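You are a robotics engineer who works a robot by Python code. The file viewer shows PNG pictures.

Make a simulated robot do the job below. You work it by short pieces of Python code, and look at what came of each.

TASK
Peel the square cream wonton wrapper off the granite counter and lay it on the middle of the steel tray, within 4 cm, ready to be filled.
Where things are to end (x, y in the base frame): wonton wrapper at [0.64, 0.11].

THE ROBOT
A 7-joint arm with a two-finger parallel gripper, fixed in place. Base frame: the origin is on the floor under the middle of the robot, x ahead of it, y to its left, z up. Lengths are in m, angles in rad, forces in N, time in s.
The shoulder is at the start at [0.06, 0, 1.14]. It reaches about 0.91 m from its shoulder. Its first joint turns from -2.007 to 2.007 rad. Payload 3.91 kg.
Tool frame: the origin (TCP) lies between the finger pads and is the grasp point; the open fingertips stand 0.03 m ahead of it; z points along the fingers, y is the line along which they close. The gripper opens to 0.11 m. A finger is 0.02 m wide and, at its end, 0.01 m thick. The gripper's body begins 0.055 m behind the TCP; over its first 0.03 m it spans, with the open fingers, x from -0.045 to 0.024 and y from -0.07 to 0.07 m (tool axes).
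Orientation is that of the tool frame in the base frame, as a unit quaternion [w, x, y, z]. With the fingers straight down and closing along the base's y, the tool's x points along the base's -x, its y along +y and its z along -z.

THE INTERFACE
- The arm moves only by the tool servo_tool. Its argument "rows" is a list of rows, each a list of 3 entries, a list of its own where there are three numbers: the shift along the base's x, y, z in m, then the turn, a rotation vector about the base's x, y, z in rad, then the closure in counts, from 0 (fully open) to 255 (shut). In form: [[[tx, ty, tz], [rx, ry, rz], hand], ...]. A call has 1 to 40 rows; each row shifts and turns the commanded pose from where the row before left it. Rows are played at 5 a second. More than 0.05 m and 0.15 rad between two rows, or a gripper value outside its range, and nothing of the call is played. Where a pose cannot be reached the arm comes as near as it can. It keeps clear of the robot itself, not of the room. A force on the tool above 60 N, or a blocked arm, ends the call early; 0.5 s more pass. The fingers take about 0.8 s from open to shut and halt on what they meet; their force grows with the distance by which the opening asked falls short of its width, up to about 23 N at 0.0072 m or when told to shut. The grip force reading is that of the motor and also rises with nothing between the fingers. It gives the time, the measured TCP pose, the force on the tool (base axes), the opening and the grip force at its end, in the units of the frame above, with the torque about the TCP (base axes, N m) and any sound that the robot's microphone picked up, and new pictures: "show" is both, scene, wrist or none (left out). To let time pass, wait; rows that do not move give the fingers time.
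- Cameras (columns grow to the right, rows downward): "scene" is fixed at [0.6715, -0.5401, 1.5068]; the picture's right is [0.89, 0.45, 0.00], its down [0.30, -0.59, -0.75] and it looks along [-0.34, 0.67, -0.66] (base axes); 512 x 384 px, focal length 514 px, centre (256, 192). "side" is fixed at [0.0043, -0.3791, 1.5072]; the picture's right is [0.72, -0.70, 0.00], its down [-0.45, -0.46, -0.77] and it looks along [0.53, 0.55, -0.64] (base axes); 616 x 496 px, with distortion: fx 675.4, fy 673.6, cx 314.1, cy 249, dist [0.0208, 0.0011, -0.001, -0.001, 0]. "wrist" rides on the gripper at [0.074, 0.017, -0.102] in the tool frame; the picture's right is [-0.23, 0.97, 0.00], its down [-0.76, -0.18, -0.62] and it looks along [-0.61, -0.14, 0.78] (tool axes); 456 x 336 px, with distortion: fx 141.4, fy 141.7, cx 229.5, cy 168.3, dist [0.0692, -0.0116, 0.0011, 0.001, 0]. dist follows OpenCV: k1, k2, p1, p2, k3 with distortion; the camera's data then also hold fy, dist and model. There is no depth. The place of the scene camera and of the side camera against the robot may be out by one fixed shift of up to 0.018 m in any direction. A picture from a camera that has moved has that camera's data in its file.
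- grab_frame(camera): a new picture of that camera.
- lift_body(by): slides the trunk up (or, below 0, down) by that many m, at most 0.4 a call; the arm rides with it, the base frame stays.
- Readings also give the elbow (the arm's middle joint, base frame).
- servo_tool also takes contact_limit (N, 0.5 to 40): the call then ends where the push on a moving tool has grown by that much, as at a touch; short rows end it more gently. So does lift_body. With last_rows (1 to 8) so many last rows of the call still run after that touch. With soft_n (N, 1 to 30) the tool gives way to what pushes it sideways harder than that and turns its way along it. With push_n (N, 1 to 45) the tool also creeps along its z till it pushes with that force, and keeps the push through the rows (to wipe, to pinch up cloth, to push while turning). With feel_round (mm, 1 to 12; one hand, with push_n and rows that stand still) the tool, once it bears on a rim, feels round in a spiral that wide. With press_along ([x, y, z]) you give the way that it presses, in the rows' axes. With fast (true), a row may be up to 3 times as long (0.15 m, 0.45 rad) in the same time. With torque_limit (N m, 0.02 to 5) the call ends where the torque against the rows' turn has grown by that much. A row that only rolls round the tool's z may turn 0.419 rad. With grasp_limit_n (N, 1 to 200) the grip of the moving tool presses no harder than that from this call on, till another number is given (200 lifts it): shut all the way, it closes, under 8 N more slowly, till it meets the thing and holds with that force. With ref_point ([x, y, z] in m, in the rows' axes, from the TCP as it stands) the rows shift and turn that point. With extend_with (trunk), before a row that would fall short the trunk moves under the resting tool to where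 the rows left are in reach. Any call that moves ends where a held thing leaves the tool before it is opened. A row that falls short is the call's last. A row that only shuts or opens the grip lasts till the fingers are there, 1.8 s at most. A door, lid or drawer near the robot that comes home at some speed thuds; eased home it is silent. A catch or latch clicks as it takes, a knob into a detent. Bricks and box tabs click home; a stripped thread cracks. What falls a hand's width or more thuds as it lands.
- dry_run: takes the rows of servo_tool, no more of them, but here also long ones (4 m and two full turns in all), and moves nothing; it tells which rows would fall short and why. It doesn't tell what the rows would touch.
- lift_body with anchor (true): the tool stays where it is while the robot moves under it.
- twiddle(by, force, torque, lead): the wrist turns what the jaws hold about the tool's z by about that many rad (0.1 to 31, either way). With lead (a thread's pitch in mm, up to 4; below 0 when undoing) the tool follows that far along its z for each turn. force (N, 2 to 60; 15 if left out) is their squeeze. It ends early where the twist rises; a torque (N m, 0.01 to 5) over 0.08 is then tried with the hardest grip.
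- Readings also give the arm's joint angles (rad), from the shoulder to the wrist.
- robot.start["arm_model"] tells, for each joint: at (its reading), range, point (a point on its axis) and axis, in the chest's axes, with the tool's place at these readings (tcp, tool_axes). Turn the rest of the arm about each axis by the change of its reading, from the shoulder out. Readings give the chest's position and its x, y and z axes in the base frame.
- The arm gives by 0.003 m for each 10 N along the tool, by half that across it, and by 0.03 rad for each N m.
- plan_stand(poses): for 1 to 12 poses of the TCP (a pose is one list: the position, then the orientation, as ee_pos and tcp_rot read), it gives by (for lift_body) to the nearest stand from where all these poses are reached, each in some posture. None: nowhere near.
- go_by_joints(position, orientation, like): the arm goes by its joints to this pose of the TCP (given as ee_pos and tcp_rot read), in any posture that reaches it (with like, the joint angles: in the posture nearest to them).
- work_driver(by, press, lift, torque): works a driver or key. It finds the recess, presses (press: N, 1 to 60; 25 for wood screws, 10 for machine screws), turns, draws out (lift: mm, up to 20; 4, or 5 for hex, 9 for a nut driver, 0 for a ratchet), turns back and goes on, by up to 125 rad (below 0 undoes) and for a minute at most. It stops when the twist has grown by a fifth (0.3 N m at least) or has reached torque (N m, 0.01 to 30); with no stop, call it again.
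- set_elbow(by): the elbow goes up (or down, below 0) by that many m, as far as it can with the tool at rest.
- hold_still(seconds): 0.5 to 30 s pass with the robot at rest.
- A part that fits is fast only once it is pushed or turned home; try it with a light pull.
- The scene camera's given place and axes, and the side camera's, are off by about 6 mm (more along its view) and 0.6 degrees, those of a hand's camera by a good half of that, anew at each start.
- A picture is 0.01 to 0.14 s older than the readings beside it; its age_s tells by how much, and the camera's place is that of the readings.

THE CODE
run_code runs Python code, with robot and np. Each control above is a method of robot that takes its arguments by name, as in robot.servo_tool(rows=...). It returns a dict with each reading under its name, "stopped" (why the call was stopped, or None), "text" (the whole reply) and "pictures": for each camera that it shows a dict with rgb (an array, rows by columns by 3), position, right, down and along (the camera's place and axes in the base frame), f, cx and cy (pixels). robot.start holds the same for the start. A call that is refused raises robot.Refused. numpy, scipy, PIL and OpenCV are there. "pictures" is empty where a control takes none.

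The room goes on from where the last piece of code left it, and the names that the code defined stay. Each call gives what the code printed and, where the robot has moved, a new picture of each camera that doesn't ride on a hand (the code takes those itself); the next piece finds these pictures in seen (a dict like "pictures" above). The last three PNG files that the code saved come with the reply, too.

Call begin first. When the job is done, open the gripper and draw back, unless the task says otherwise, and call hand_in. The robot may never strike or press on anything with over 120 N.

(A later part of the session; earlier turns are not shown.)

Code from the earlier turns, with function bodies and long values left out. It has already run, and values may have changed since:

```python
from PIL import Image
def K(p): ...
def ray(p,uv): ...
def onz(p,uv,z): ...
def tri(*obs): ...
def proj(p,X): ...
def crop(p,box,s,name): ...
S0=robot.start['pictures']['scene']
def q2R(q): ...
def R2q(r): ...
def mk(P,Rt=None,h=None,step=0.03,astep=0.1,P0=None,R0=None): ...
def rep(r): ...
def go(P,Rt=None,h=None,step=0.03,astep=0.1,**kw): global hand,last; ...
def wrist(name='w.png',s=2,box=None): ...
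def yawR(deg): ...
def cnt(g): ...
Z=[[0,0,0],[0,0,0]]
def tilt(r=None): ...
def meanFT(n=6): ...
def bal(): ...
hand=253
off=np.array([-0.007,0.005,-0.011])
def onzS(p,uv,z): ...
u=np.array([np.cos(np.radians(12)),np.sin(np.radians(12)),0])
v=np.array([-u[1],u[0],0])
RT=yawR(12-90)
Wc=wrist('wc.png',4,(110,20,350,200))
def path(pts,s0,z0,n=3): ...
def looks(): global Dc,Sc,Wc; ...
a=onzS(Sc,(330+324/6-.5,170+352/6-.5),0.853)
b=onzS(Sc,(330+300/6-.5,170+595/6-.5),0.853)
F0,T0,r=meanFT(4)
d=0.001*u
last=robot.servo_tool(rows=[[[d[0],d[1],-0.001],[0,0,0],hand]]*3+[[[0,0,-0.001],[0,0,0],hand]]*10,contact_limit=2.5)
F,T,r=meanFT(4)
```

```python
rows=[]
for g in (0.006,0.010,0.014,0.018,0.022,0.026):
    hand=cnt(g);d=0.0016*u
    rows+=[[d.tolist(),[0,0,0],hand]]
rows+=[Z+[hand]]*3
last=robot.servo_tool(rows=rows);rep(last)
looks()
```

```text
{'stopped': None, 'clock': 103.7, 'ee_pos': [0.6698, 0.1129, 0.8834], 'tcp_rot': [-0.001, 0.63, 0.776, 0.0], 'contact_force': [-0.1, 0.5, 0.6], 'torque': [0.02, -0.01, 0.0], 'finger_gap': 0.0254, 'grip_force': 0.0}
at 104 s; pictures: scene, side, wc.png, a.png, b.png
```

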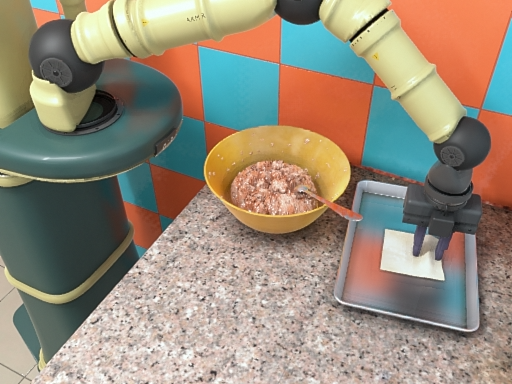

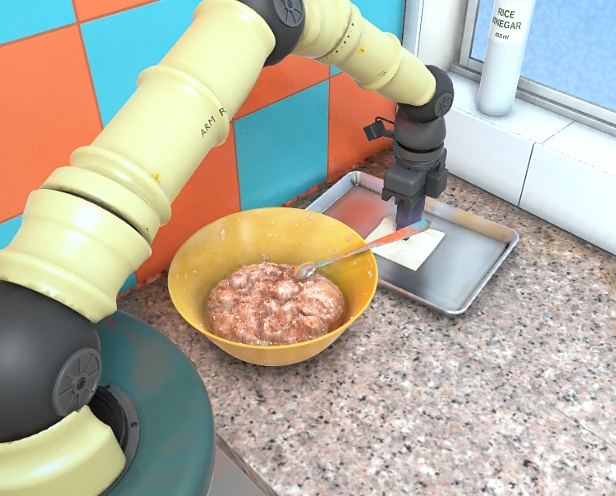

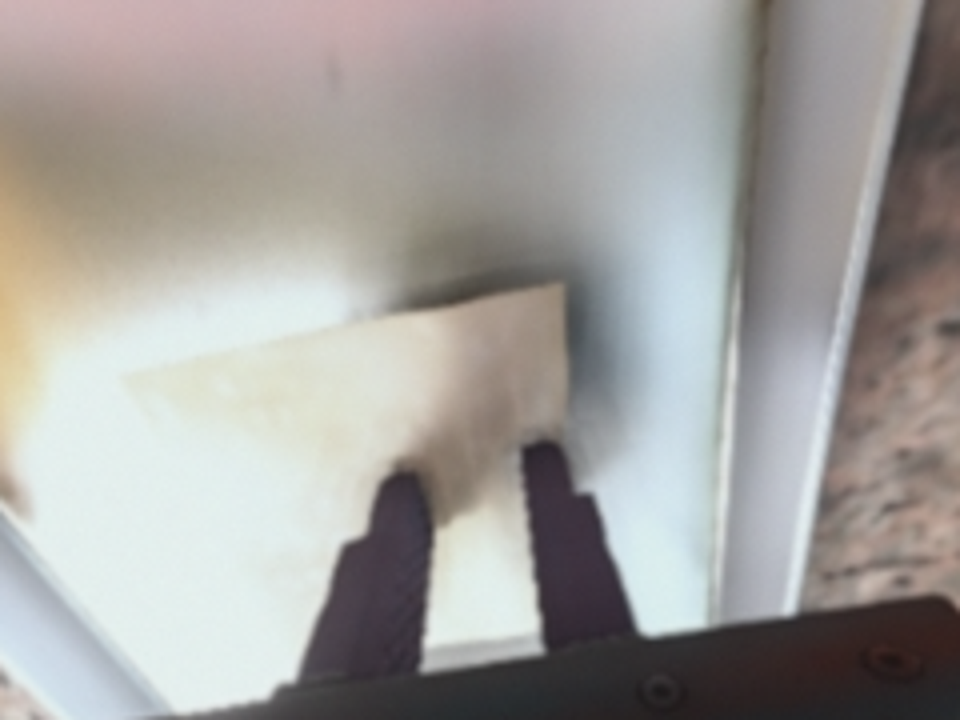

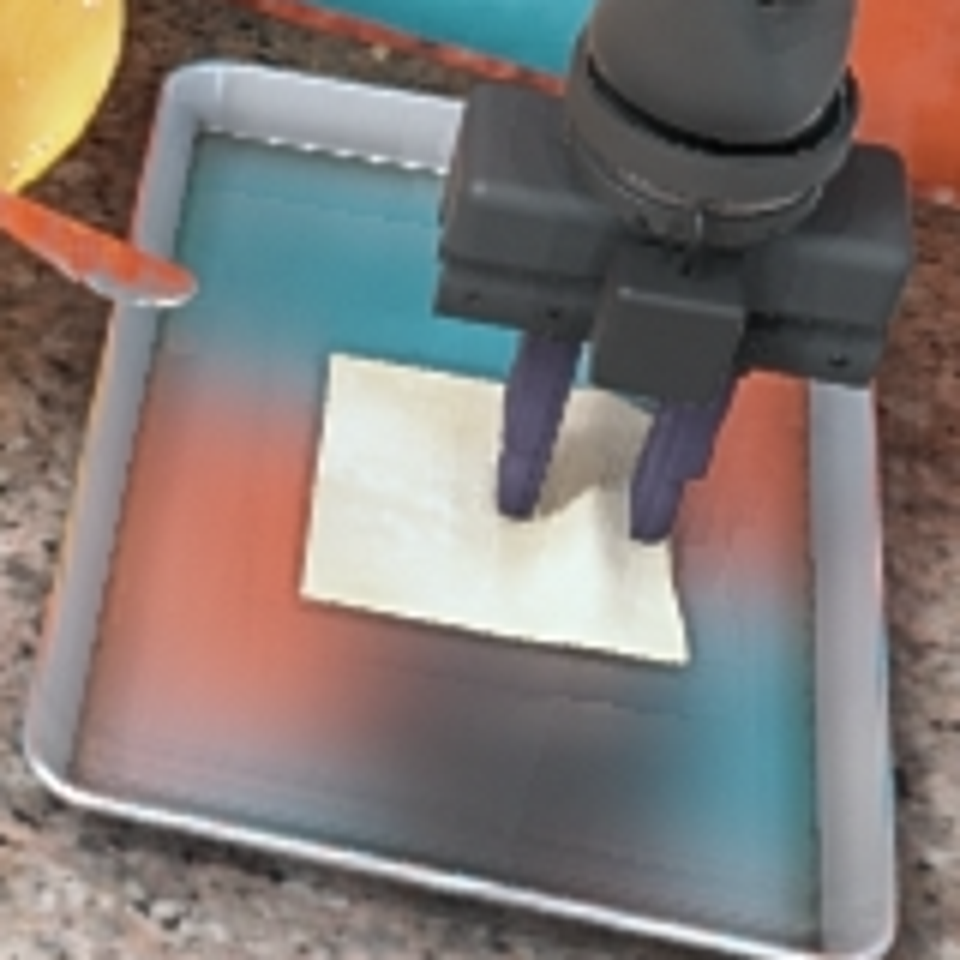

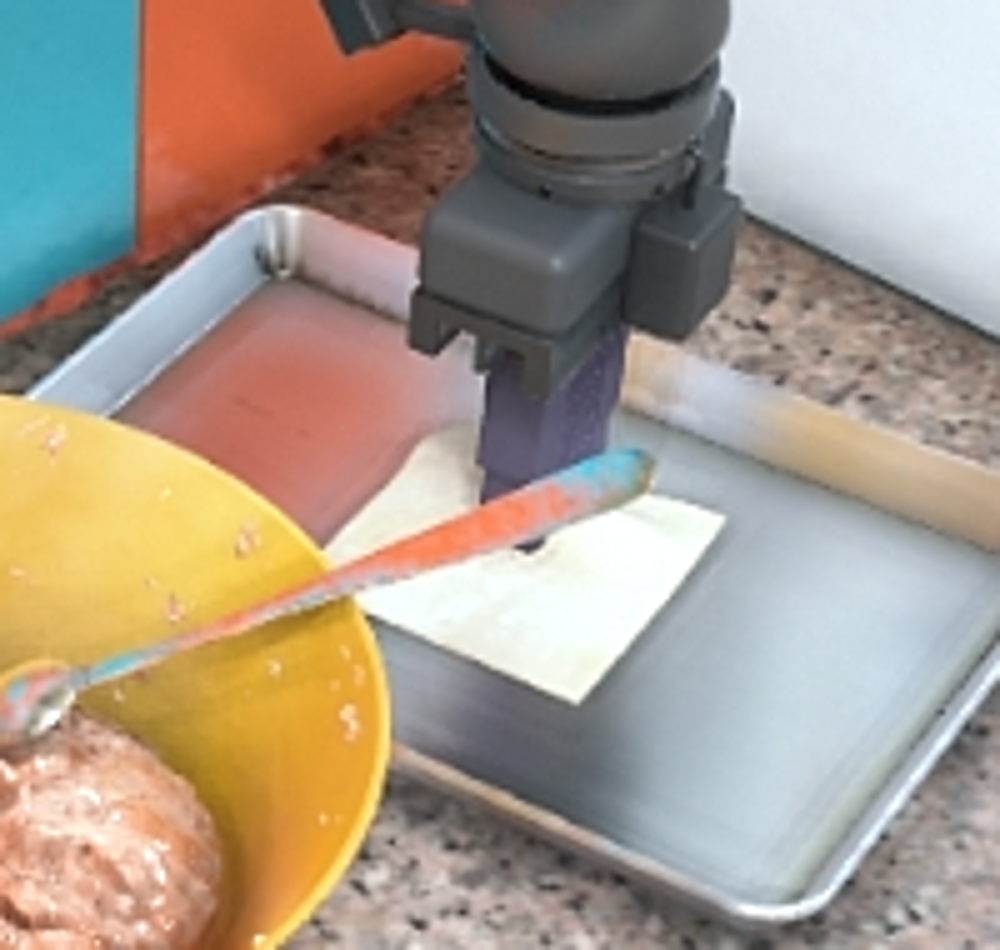

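```python
hand=cnt(0.030);d=0.0016*u
last=robot.servo_tool(rows=[[d.tolist(),[0,0,0],hand]]+[Z+[hand]]*2+[[[0,0,0.0015],[0,0,0],hand]]*4+[[[0,0,0.006],[0,0,0],hand]]*10);rep(last)
robot.hold_still(seconds=1)
looks()
```

```text
{'stopped': None, 'clock': 107.6, 'ee_pos': [0.6715, 0.1112, 0.9489], 'tcp_rot': [-0.003, 0.631, 0.776, 0.001], 'contact_force': [0.3, -0.4, 0.6], 'torque': [-0.02, -0.02, -0.02], 'finger_gap': 0.0302, 'grip_force': 0.1}
at 109 s; pictures: scene, side, wc.png, a.png, b.png
```

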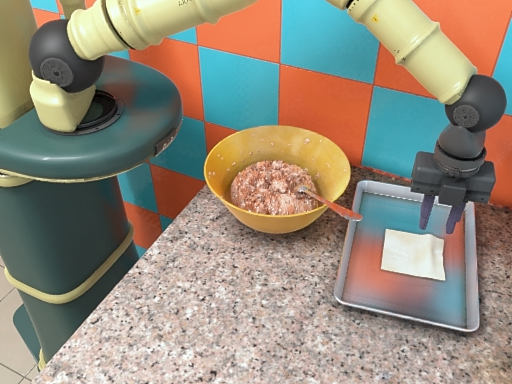

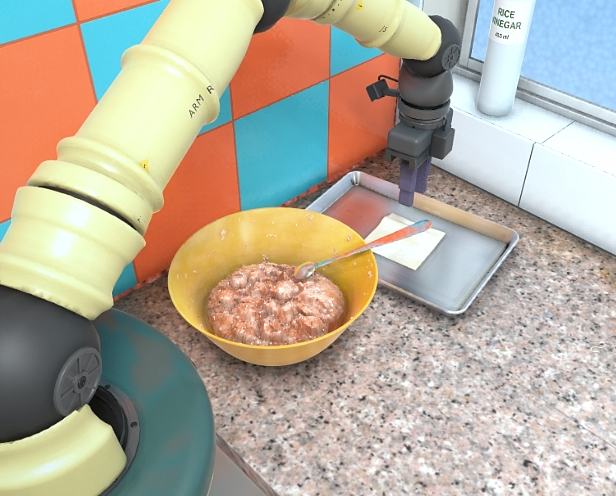

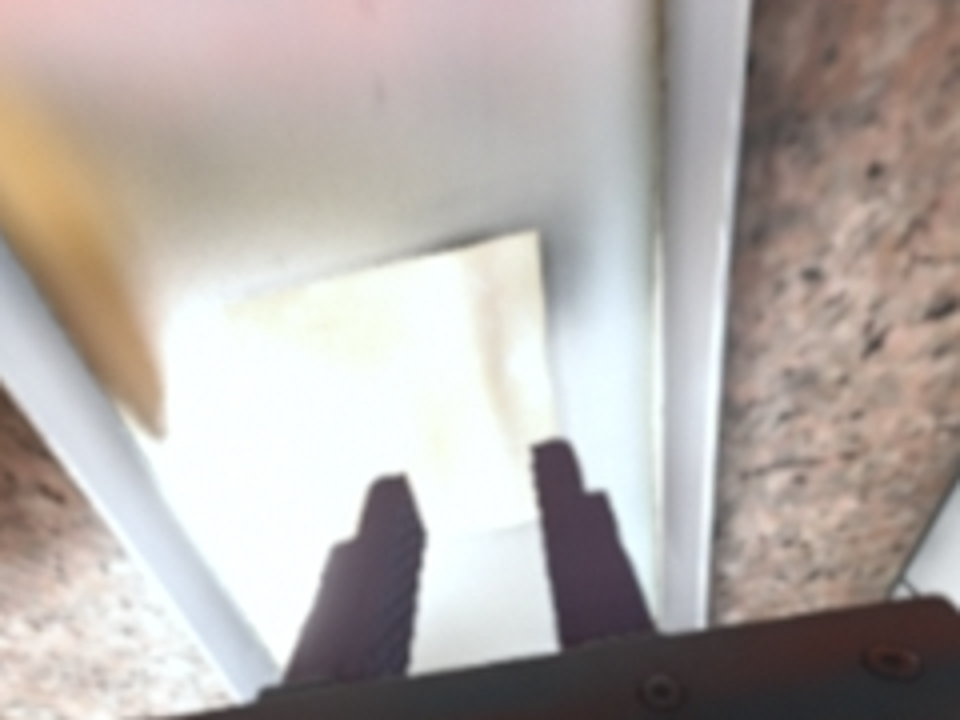

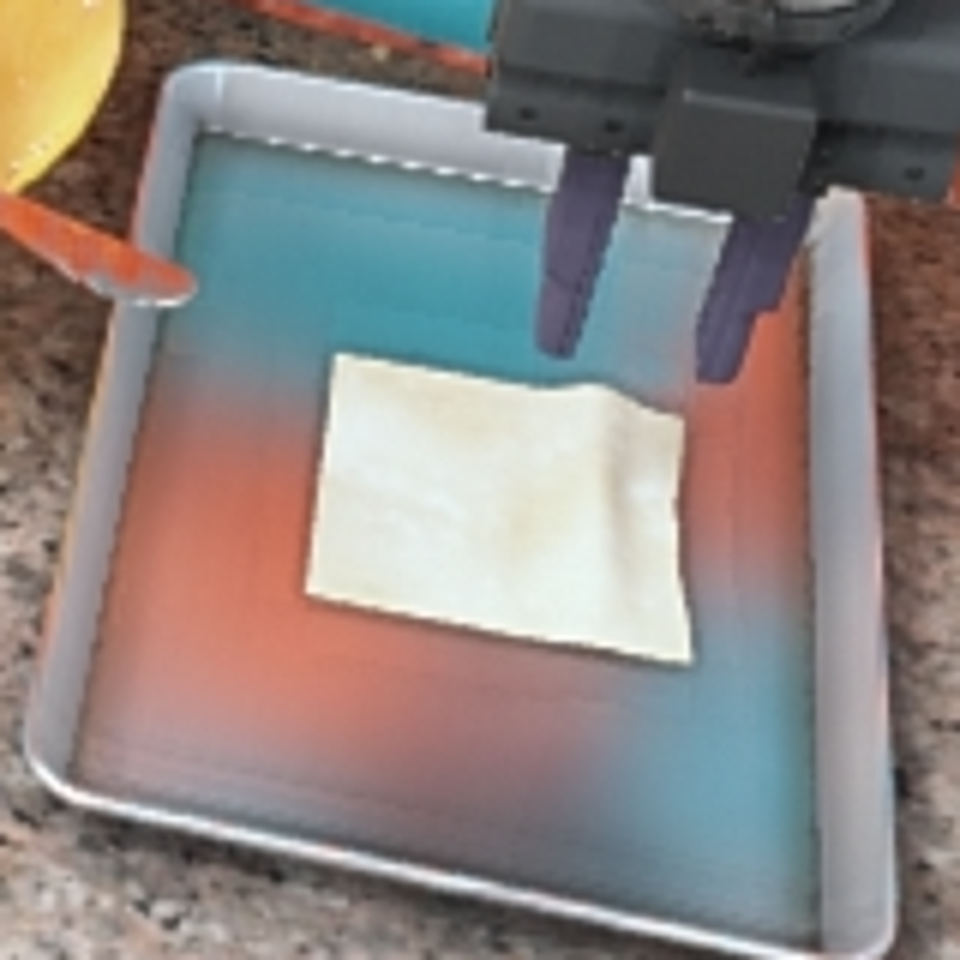

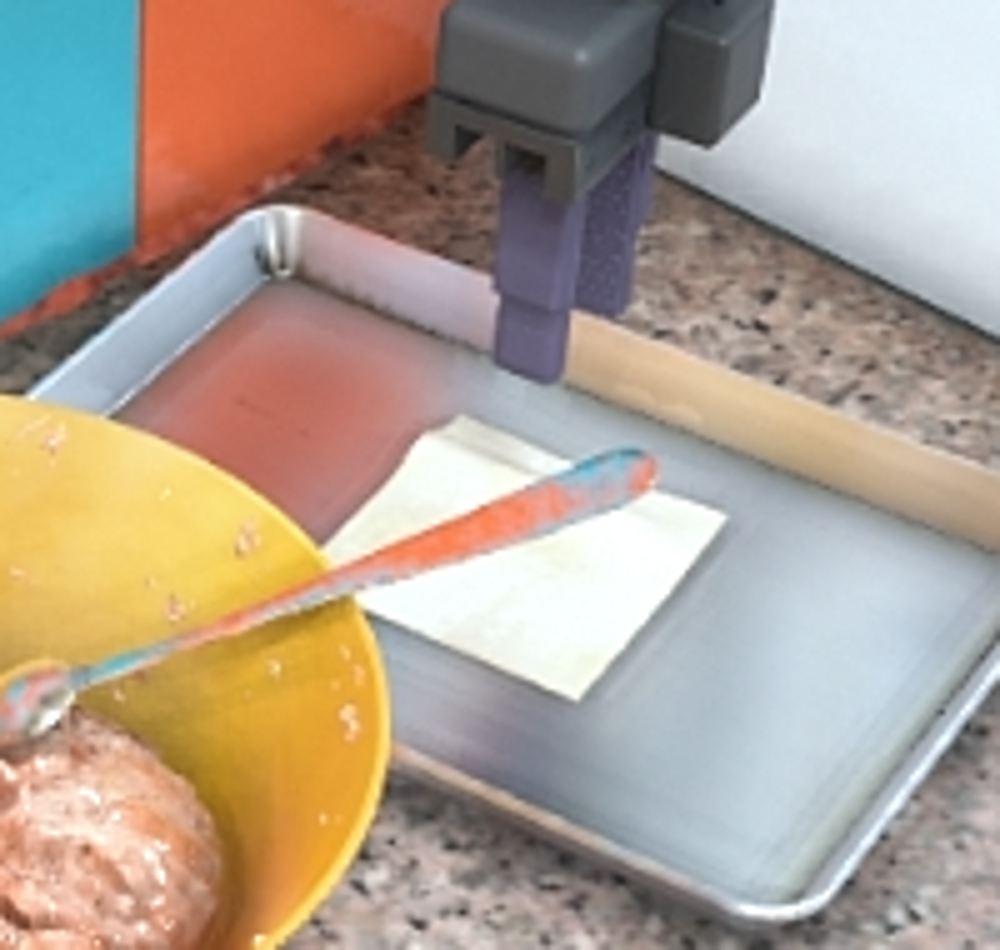

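```python
def sp(x,y): return (330+x/6-.5,170+y/6-.5)
def dp(x,y): return (300+x/5-.5,130+y/5-.5)
def wp(x,y): return (110+x/4-.5,20+y/4-.5)
cs=np.array([onzS(Sc,sp(*p),0.853) for p in [(335,353),(686,418),(693,664),(306,594)]]);print(cs,cs.mean(0),[np.linalg.norm(cs[i]-cs[(i+1)%4]) for i in range(4)])
print('wrist corners',onz(Wc,wp(539,230),0.853),onz(Wc,wp(220,303),0.853))
print('ridge end',tri((Sc,sp(595,383)),(Dc,dp(420,434)))[0]+off,'corner',tri((Sc,sp(686,418)),(Dc,dp(463,414)))[0]+off)
print('ridge wrist',onz(Wc,wp(465,250),0.858),onz(Wc,wp(480,370),0.858),onz(Wc,wp(510,450),0.856))
print('ridge scene',onzS(Sc,sp(595,385),0.858),onzS(Sc,sp(607,500),0.858))
```

```text
[[0.5819 0.1363 0.853 ]
 [0.6791 0.1558 0.853 ]
 [0.6988 0.0657 0.853 ]
 [0.6005 0.0432 0.853 ]] [0.6401 0.1003 0.853 ] [np.float64(0.09909132097643675), np.float64(0.09227490955397903), np.float64(0.10091977997306735), np.float64(0.09494659716689538)]
wrist corners [0.6894 0.1643 0.853 ] [0.5913 0.147  0.853 ]
ridge end [0.6531 0.1457 0.8659] corner [0.679  0.1503 0.8585]
ridge wrist [0.6679 0.1607 0.858 ] [0.6715 0.1278 0.858 ] [0.6818 0.0992 0.856 ]
ridge scene [0.6529 0.152  0.858 ] [0.6657 0.109  0.858 ]
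at 109 s; pictures: none, as the robot has not moved
```

```python
Rm=np.array([0.670,0.113,0])
def pat(xy):
    global last
    go([xy[0],xy[1],0.905],RT,step=0.012)
    go([xy[0],xy[1],0.894],RT,step=0.004)
    last=robot.servo_tool(rows=[[[0,0,-0.001],[0,0,0],hand]]*14,contact_limit=2.5);rep(last)
    robot.hold_still(seconds=1)
    last=robot.servo_tool(rows=[[[0,0,0.002],[0,0,0],hand]]*3+[[[0,0,0.006],[0,0,0],hand]]*3);rep(last)
hand=cnt(0.002)
last=robot.servo_tool(rows=[Z+[hand]]*3);rep(last)
pat(Rm+0.034*v)
pat(Rm+0.002*u)
go([0.675,0.113,0.96],RT,step=0.012)
looks()
```

```text
{'stopped': None, 'clock': 111.2, 'ee_pos': [0.6711, 0.112, 0.9482], 'tcp_rot': [-0.003, 0.631, 0.776, 0.0], 'contact_force': [0.2, -0.6, 0.8], 'torque': [0.02, -0.04, 0.01], 'finger_gap': 0.0017, 'grip_force': 0.0}
{'stopped': None, 'clock': 112.7, 'ee_pos': [0.663, 0.1461, 0.9063], 'tcp_rot': [0.004, 0.63, 0.777, 0.002], 'contact_force': [-0.9, 0.1, 0.3], 'torque': [-0.01, -0.01, 0.01], 'finger_gap': 0.0017, 'grip_force': 0.0}
{'stopped': None, 'clock': 114.7, 'ee_pos': [0.6641, 0.1466, 0.8947], 'tcp_rot': [-0.003, 0.629, 0.777, -0.002], 'contact_force': [0.2, 0.4, -0.1], 'torque': [-0.01, -0.01, -0.03], 'finger_gap': 0.0017, 'grip_force': 0.0}
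{'stopped': "stopped in row 13: the force on the tool changed by as much as was asked; the commanded pose now lies on the row's line, as far along as the tool got", 'clock': 117.7, 'ee_pos': [0.6636, 0.1457, 0.8827], 'tcp_rot': [-0.002, 0.63, 0.777, -0.002], 'contact_force': [-0.4, 0.5, 0.9], 'torque': [0.0, 0.0, -0.01], 'finger_gap': 0.0015, 'grip_force': 0.0}
{'stopped': None, 'clock': 121.1, 'ee_pos': [0.6625, 0.1447, 0.9073], 'tcp_rot': [-0.004, 0.63, 0.777, -0.002], 'contact_force': [0.6, -0.1, 0.2], 'torque': [0.04, -0.05, -0.01], 'finger_gap': 0.0014, 'grip_force': 0.1}
{'stopped': None, 'clock': 122.2, 'ee_pos': [0.672, 0.1136, 0.9056], 'tcp_rot': [0.002, 0.629, 0.778, 0.0], 'contact_force': [1.1, 0.3, -0.4], 'torque': [-0.01, 0.01, 0.02], 'finger_gap': 0.0014, 'grip_force': 0.1}
{'stopped': None, 'clock': 123.2, 'ee_pos': [0.6734, 0.1139, 0.8935], 'tcp_rot': [0.002, 0.629, 0.777, 0.0], 'contact_force': [0.0, 0.2, -0.1], 'torque': [0.01, -0.01, -0.01], 'finger_gap': 0.0014, 'grip_force': 0.1}
{'stopped': "stopped in row 13: the force on the tool changed by as much as was asked; the commanded pose now lies on the row's line, as far along as the tool got", 'clock': 126.3, 'ee_pos': [0.6738, 0.1142, 0.8831], 'tcp_rot': [0.002, 0.629, 0.778, 0.0], 'contact_force': [-1.1, -0.5, 1.2], 'torque': [0.0, -0.03, 0.02], 'finger_gap': 0.0014, 'grip_force': 0.1}
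{'stopped': None, 'clock': 128.8, 'ee_pos': [0.6726, 0.1149, 0.9077], 'tcp_rot': [0.003, 0.629, 0.778, 0.001], 'contact_force': [-0.8, 0.3, -0.8], 'torque': [0.01, -0.01, -0.01], 'finger_gap': 0.0014, 'grip_force': 0.1}
{'stopped': None, 'clock': 130.3, 'ee_pos': [0.6736, 0.1129, 0.9597], 'tcp_rot': [-0.001, 0.629, 0.778, 0.002], 'contact_force': [-0.7, 0.4, 0.9], 'torque': [0.02, -0.05, -0.01], 'finger_gap': 0.0014, 'grip_force': 0.0}
at 130 s; pictures: scene, side, wc.png, a.png, b.png
```

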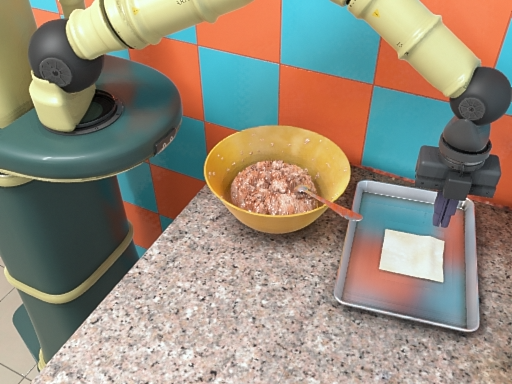

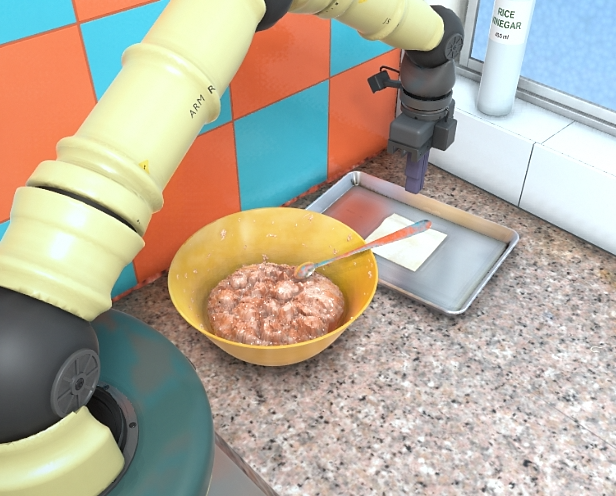

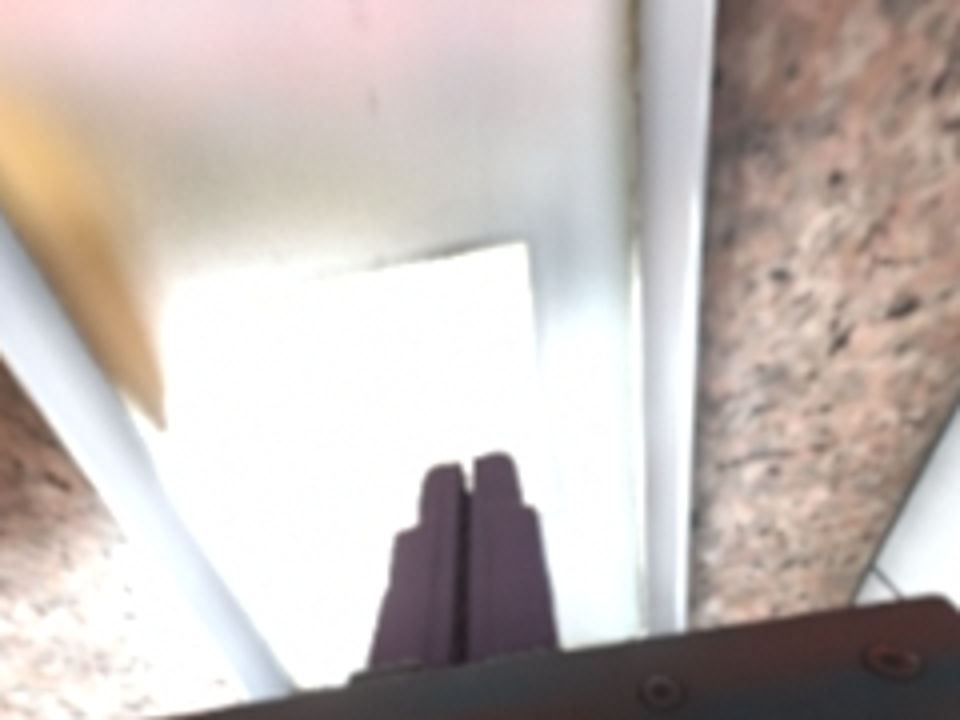

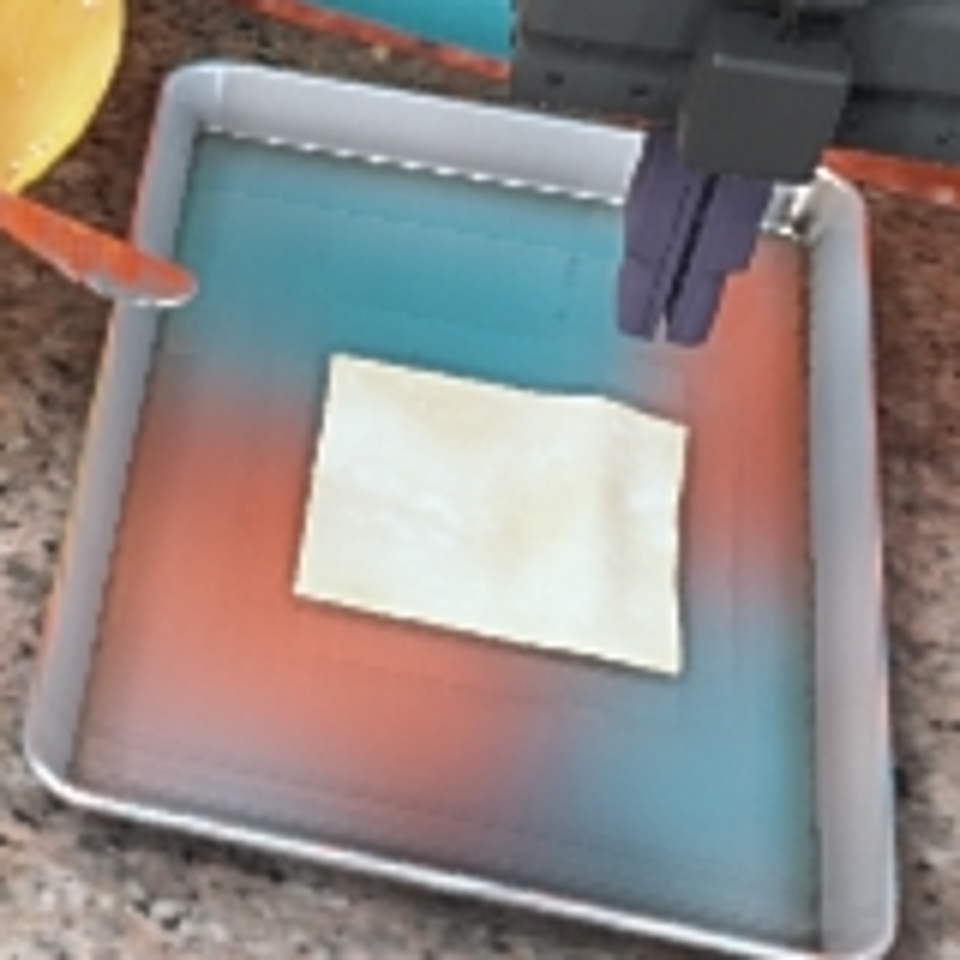

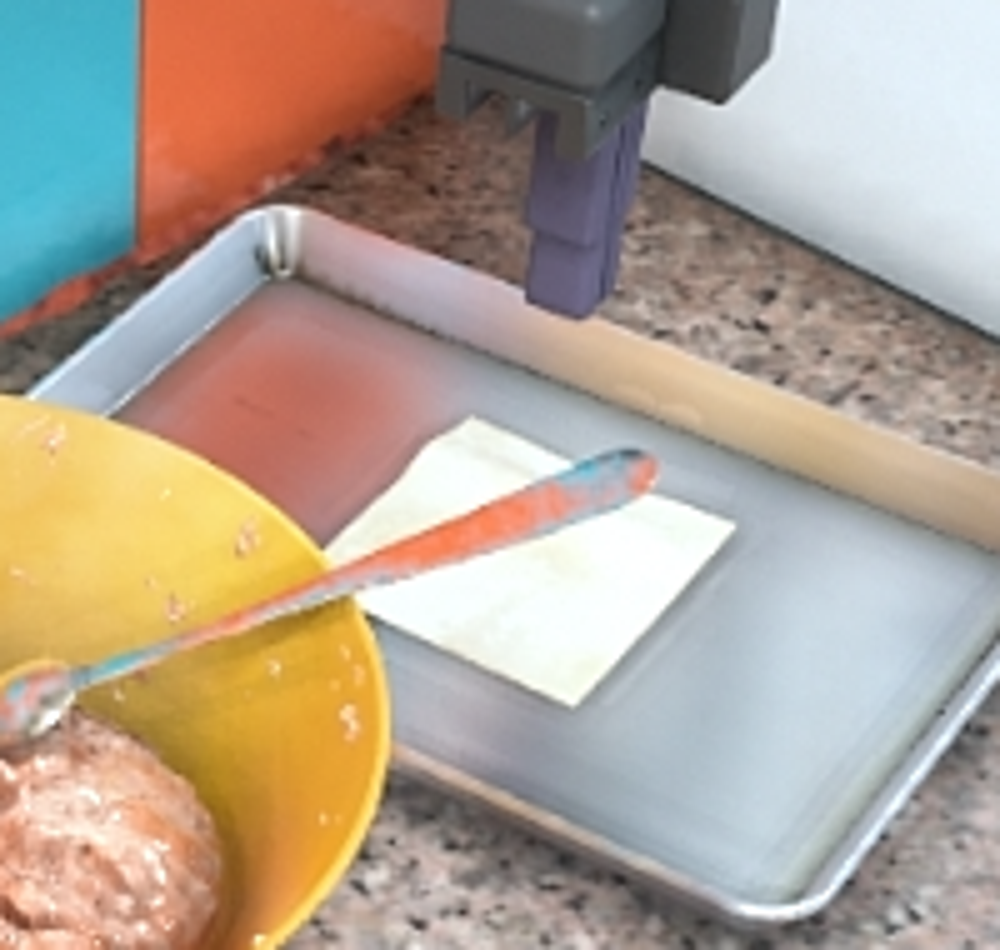

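```python
go([0.67,0.10,1.10],RT,step=0.02)
go([0.60,-0.12,1.14],RT,h=0,step=0.025)
robot.hold_still(seconds=3)
Sc=robot.grab_frame(camera='scene')['pictures']['scene'];Dc=robot.grab_frame(camera='side')['pictures']['side']
go([0.52,-0.22,1.16],RT,step=0.025)
Sc=robot.grab_frame(camera='scene')['pictures']['scene'];Dc=robot.grab_frame(camera='side')['pictures']['side']
crop(Sc,(330,170,490,330),6,'a.png');crop(Dc,(300,130,500,320),5,'b.png')
cs=np.array([onzS(Sc,sp(*p),0.853) for p in [(333,353),(689,427),(681,675),(294,594)]]);print(cs.mean(0),np.linalg.norm(cs.mean(0)[:2]-[0.64,0.11]),[np.linalg.norm(cs[i]-cs[(i+1)%4]) for i in range(4)])
print('side',(onzS(Dc,dp(472,416),0.853)+onzS(Dc,dp(574,708),0.853))/2)
Image.fromarray(np.hstack([S0['rgb'],Sc['rgb']])).save('c.png')
```

```text
{'stopped': None, 'clock': 132.5, 'ee_pos': [0.6719, 0.0977, 1.0994], 'tcp_rot': [-0.003, 0.629, 0.777, -0.002], 'contact_force': [0.1, -0.7, 0.7], 'torque': [-0.01, -0.04, -0.03], 'finger_gap': 0.0014, 'grip_force': 0.1}
{'stopped': None, 'clock': 134.9, 'ee_pos': [0.6003, -0.1182, 1.1412], 'tcp_rot': [-0.001, 0.63, 0.776, -0.001], 'contact_force': [0.2, 0.4, -0.5], 'torque': [0.0, 0.0, 0.01], 'finger_gap': 0.1101, 'grip_force': 0.1}
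{'stopped': None, 'clock': 139.5, 'ee_pos': [0.5213, -0.2199, 1.159], 'tcp_rot': [-0.001, 0.631, 0.776, -0.001], 'contact_force': [0.0, -1.0, 0.7], 'torque': [-0.01, 0.02, 0.0], 'finger_gap': 0.1101, 'grip_force': 0.1}
[0.6391 0.0978 0.853 ] 0.012279092017343049 [np.float64(0.10053109694067318), np.float64(0.0935054037353344), np.float64(0.10095720554590548), np.float64(0.09568638476142272)]
side [0.6438 0.0969 0.853 ]
at 140 s; pictures: scene, side, a.png, b.png, c.png
```

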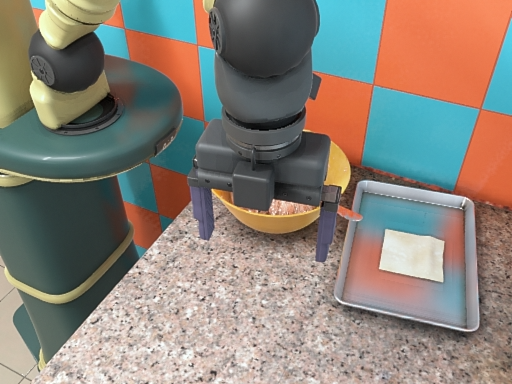

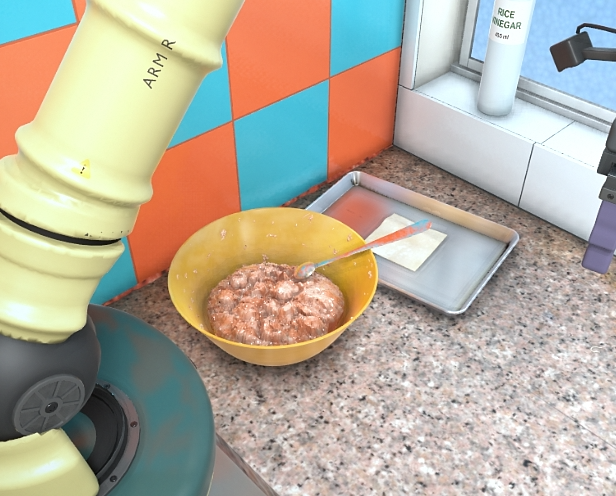

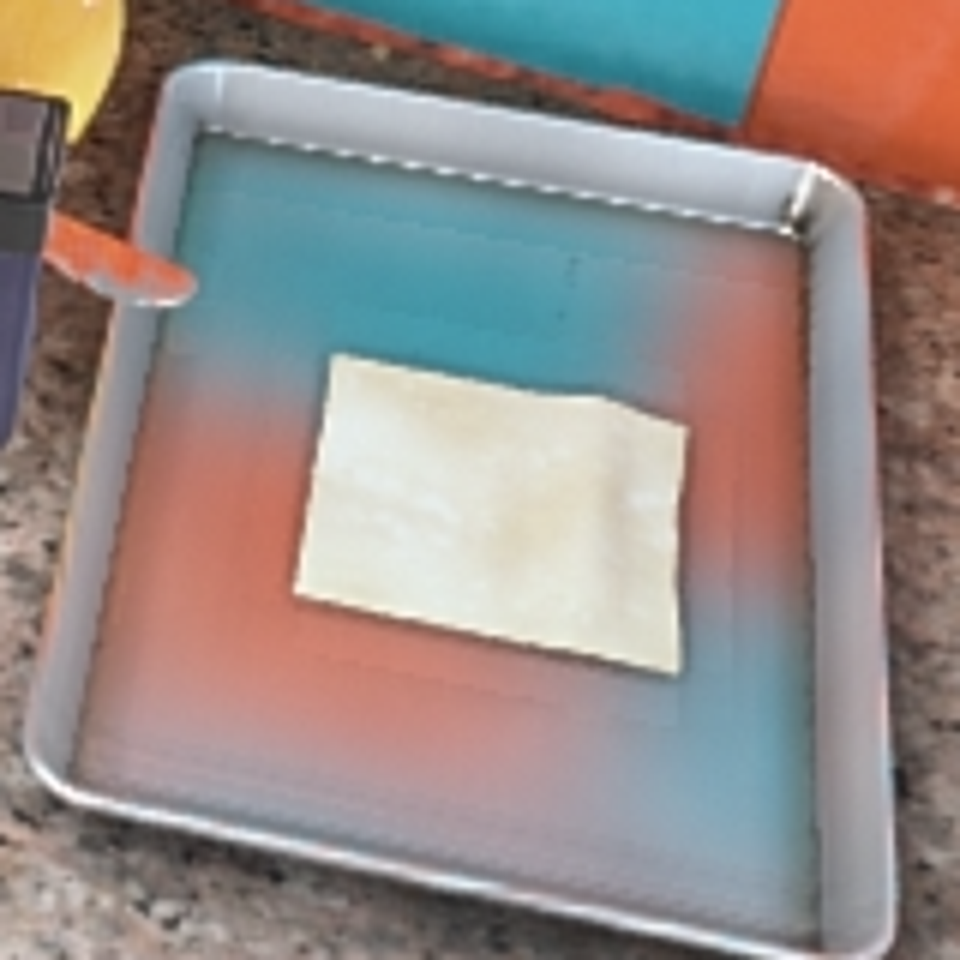

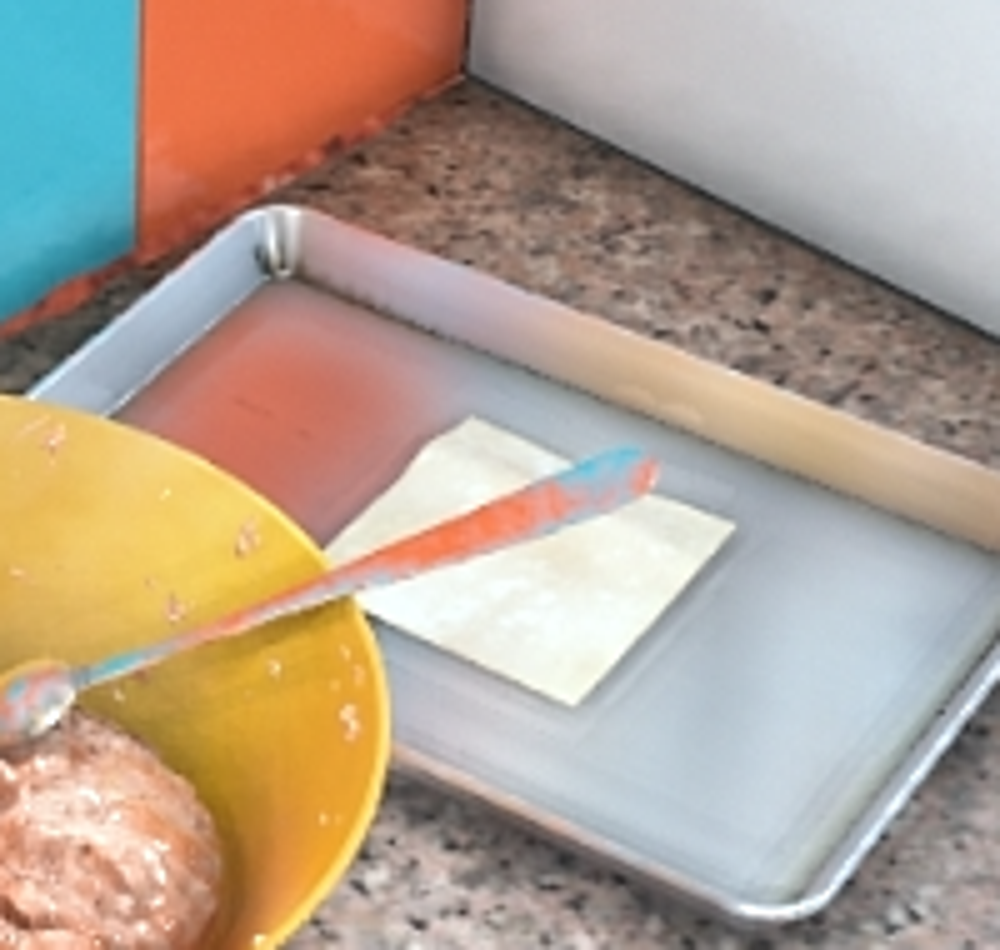

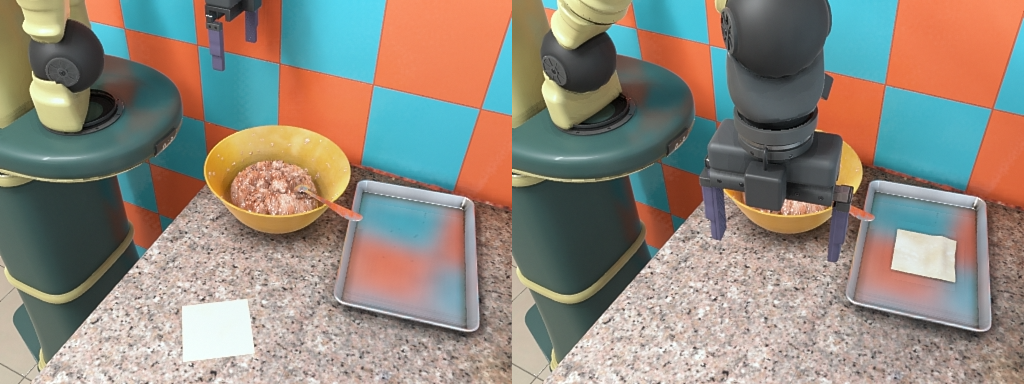

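Request:
hand_in()

```text
Handed in.
```

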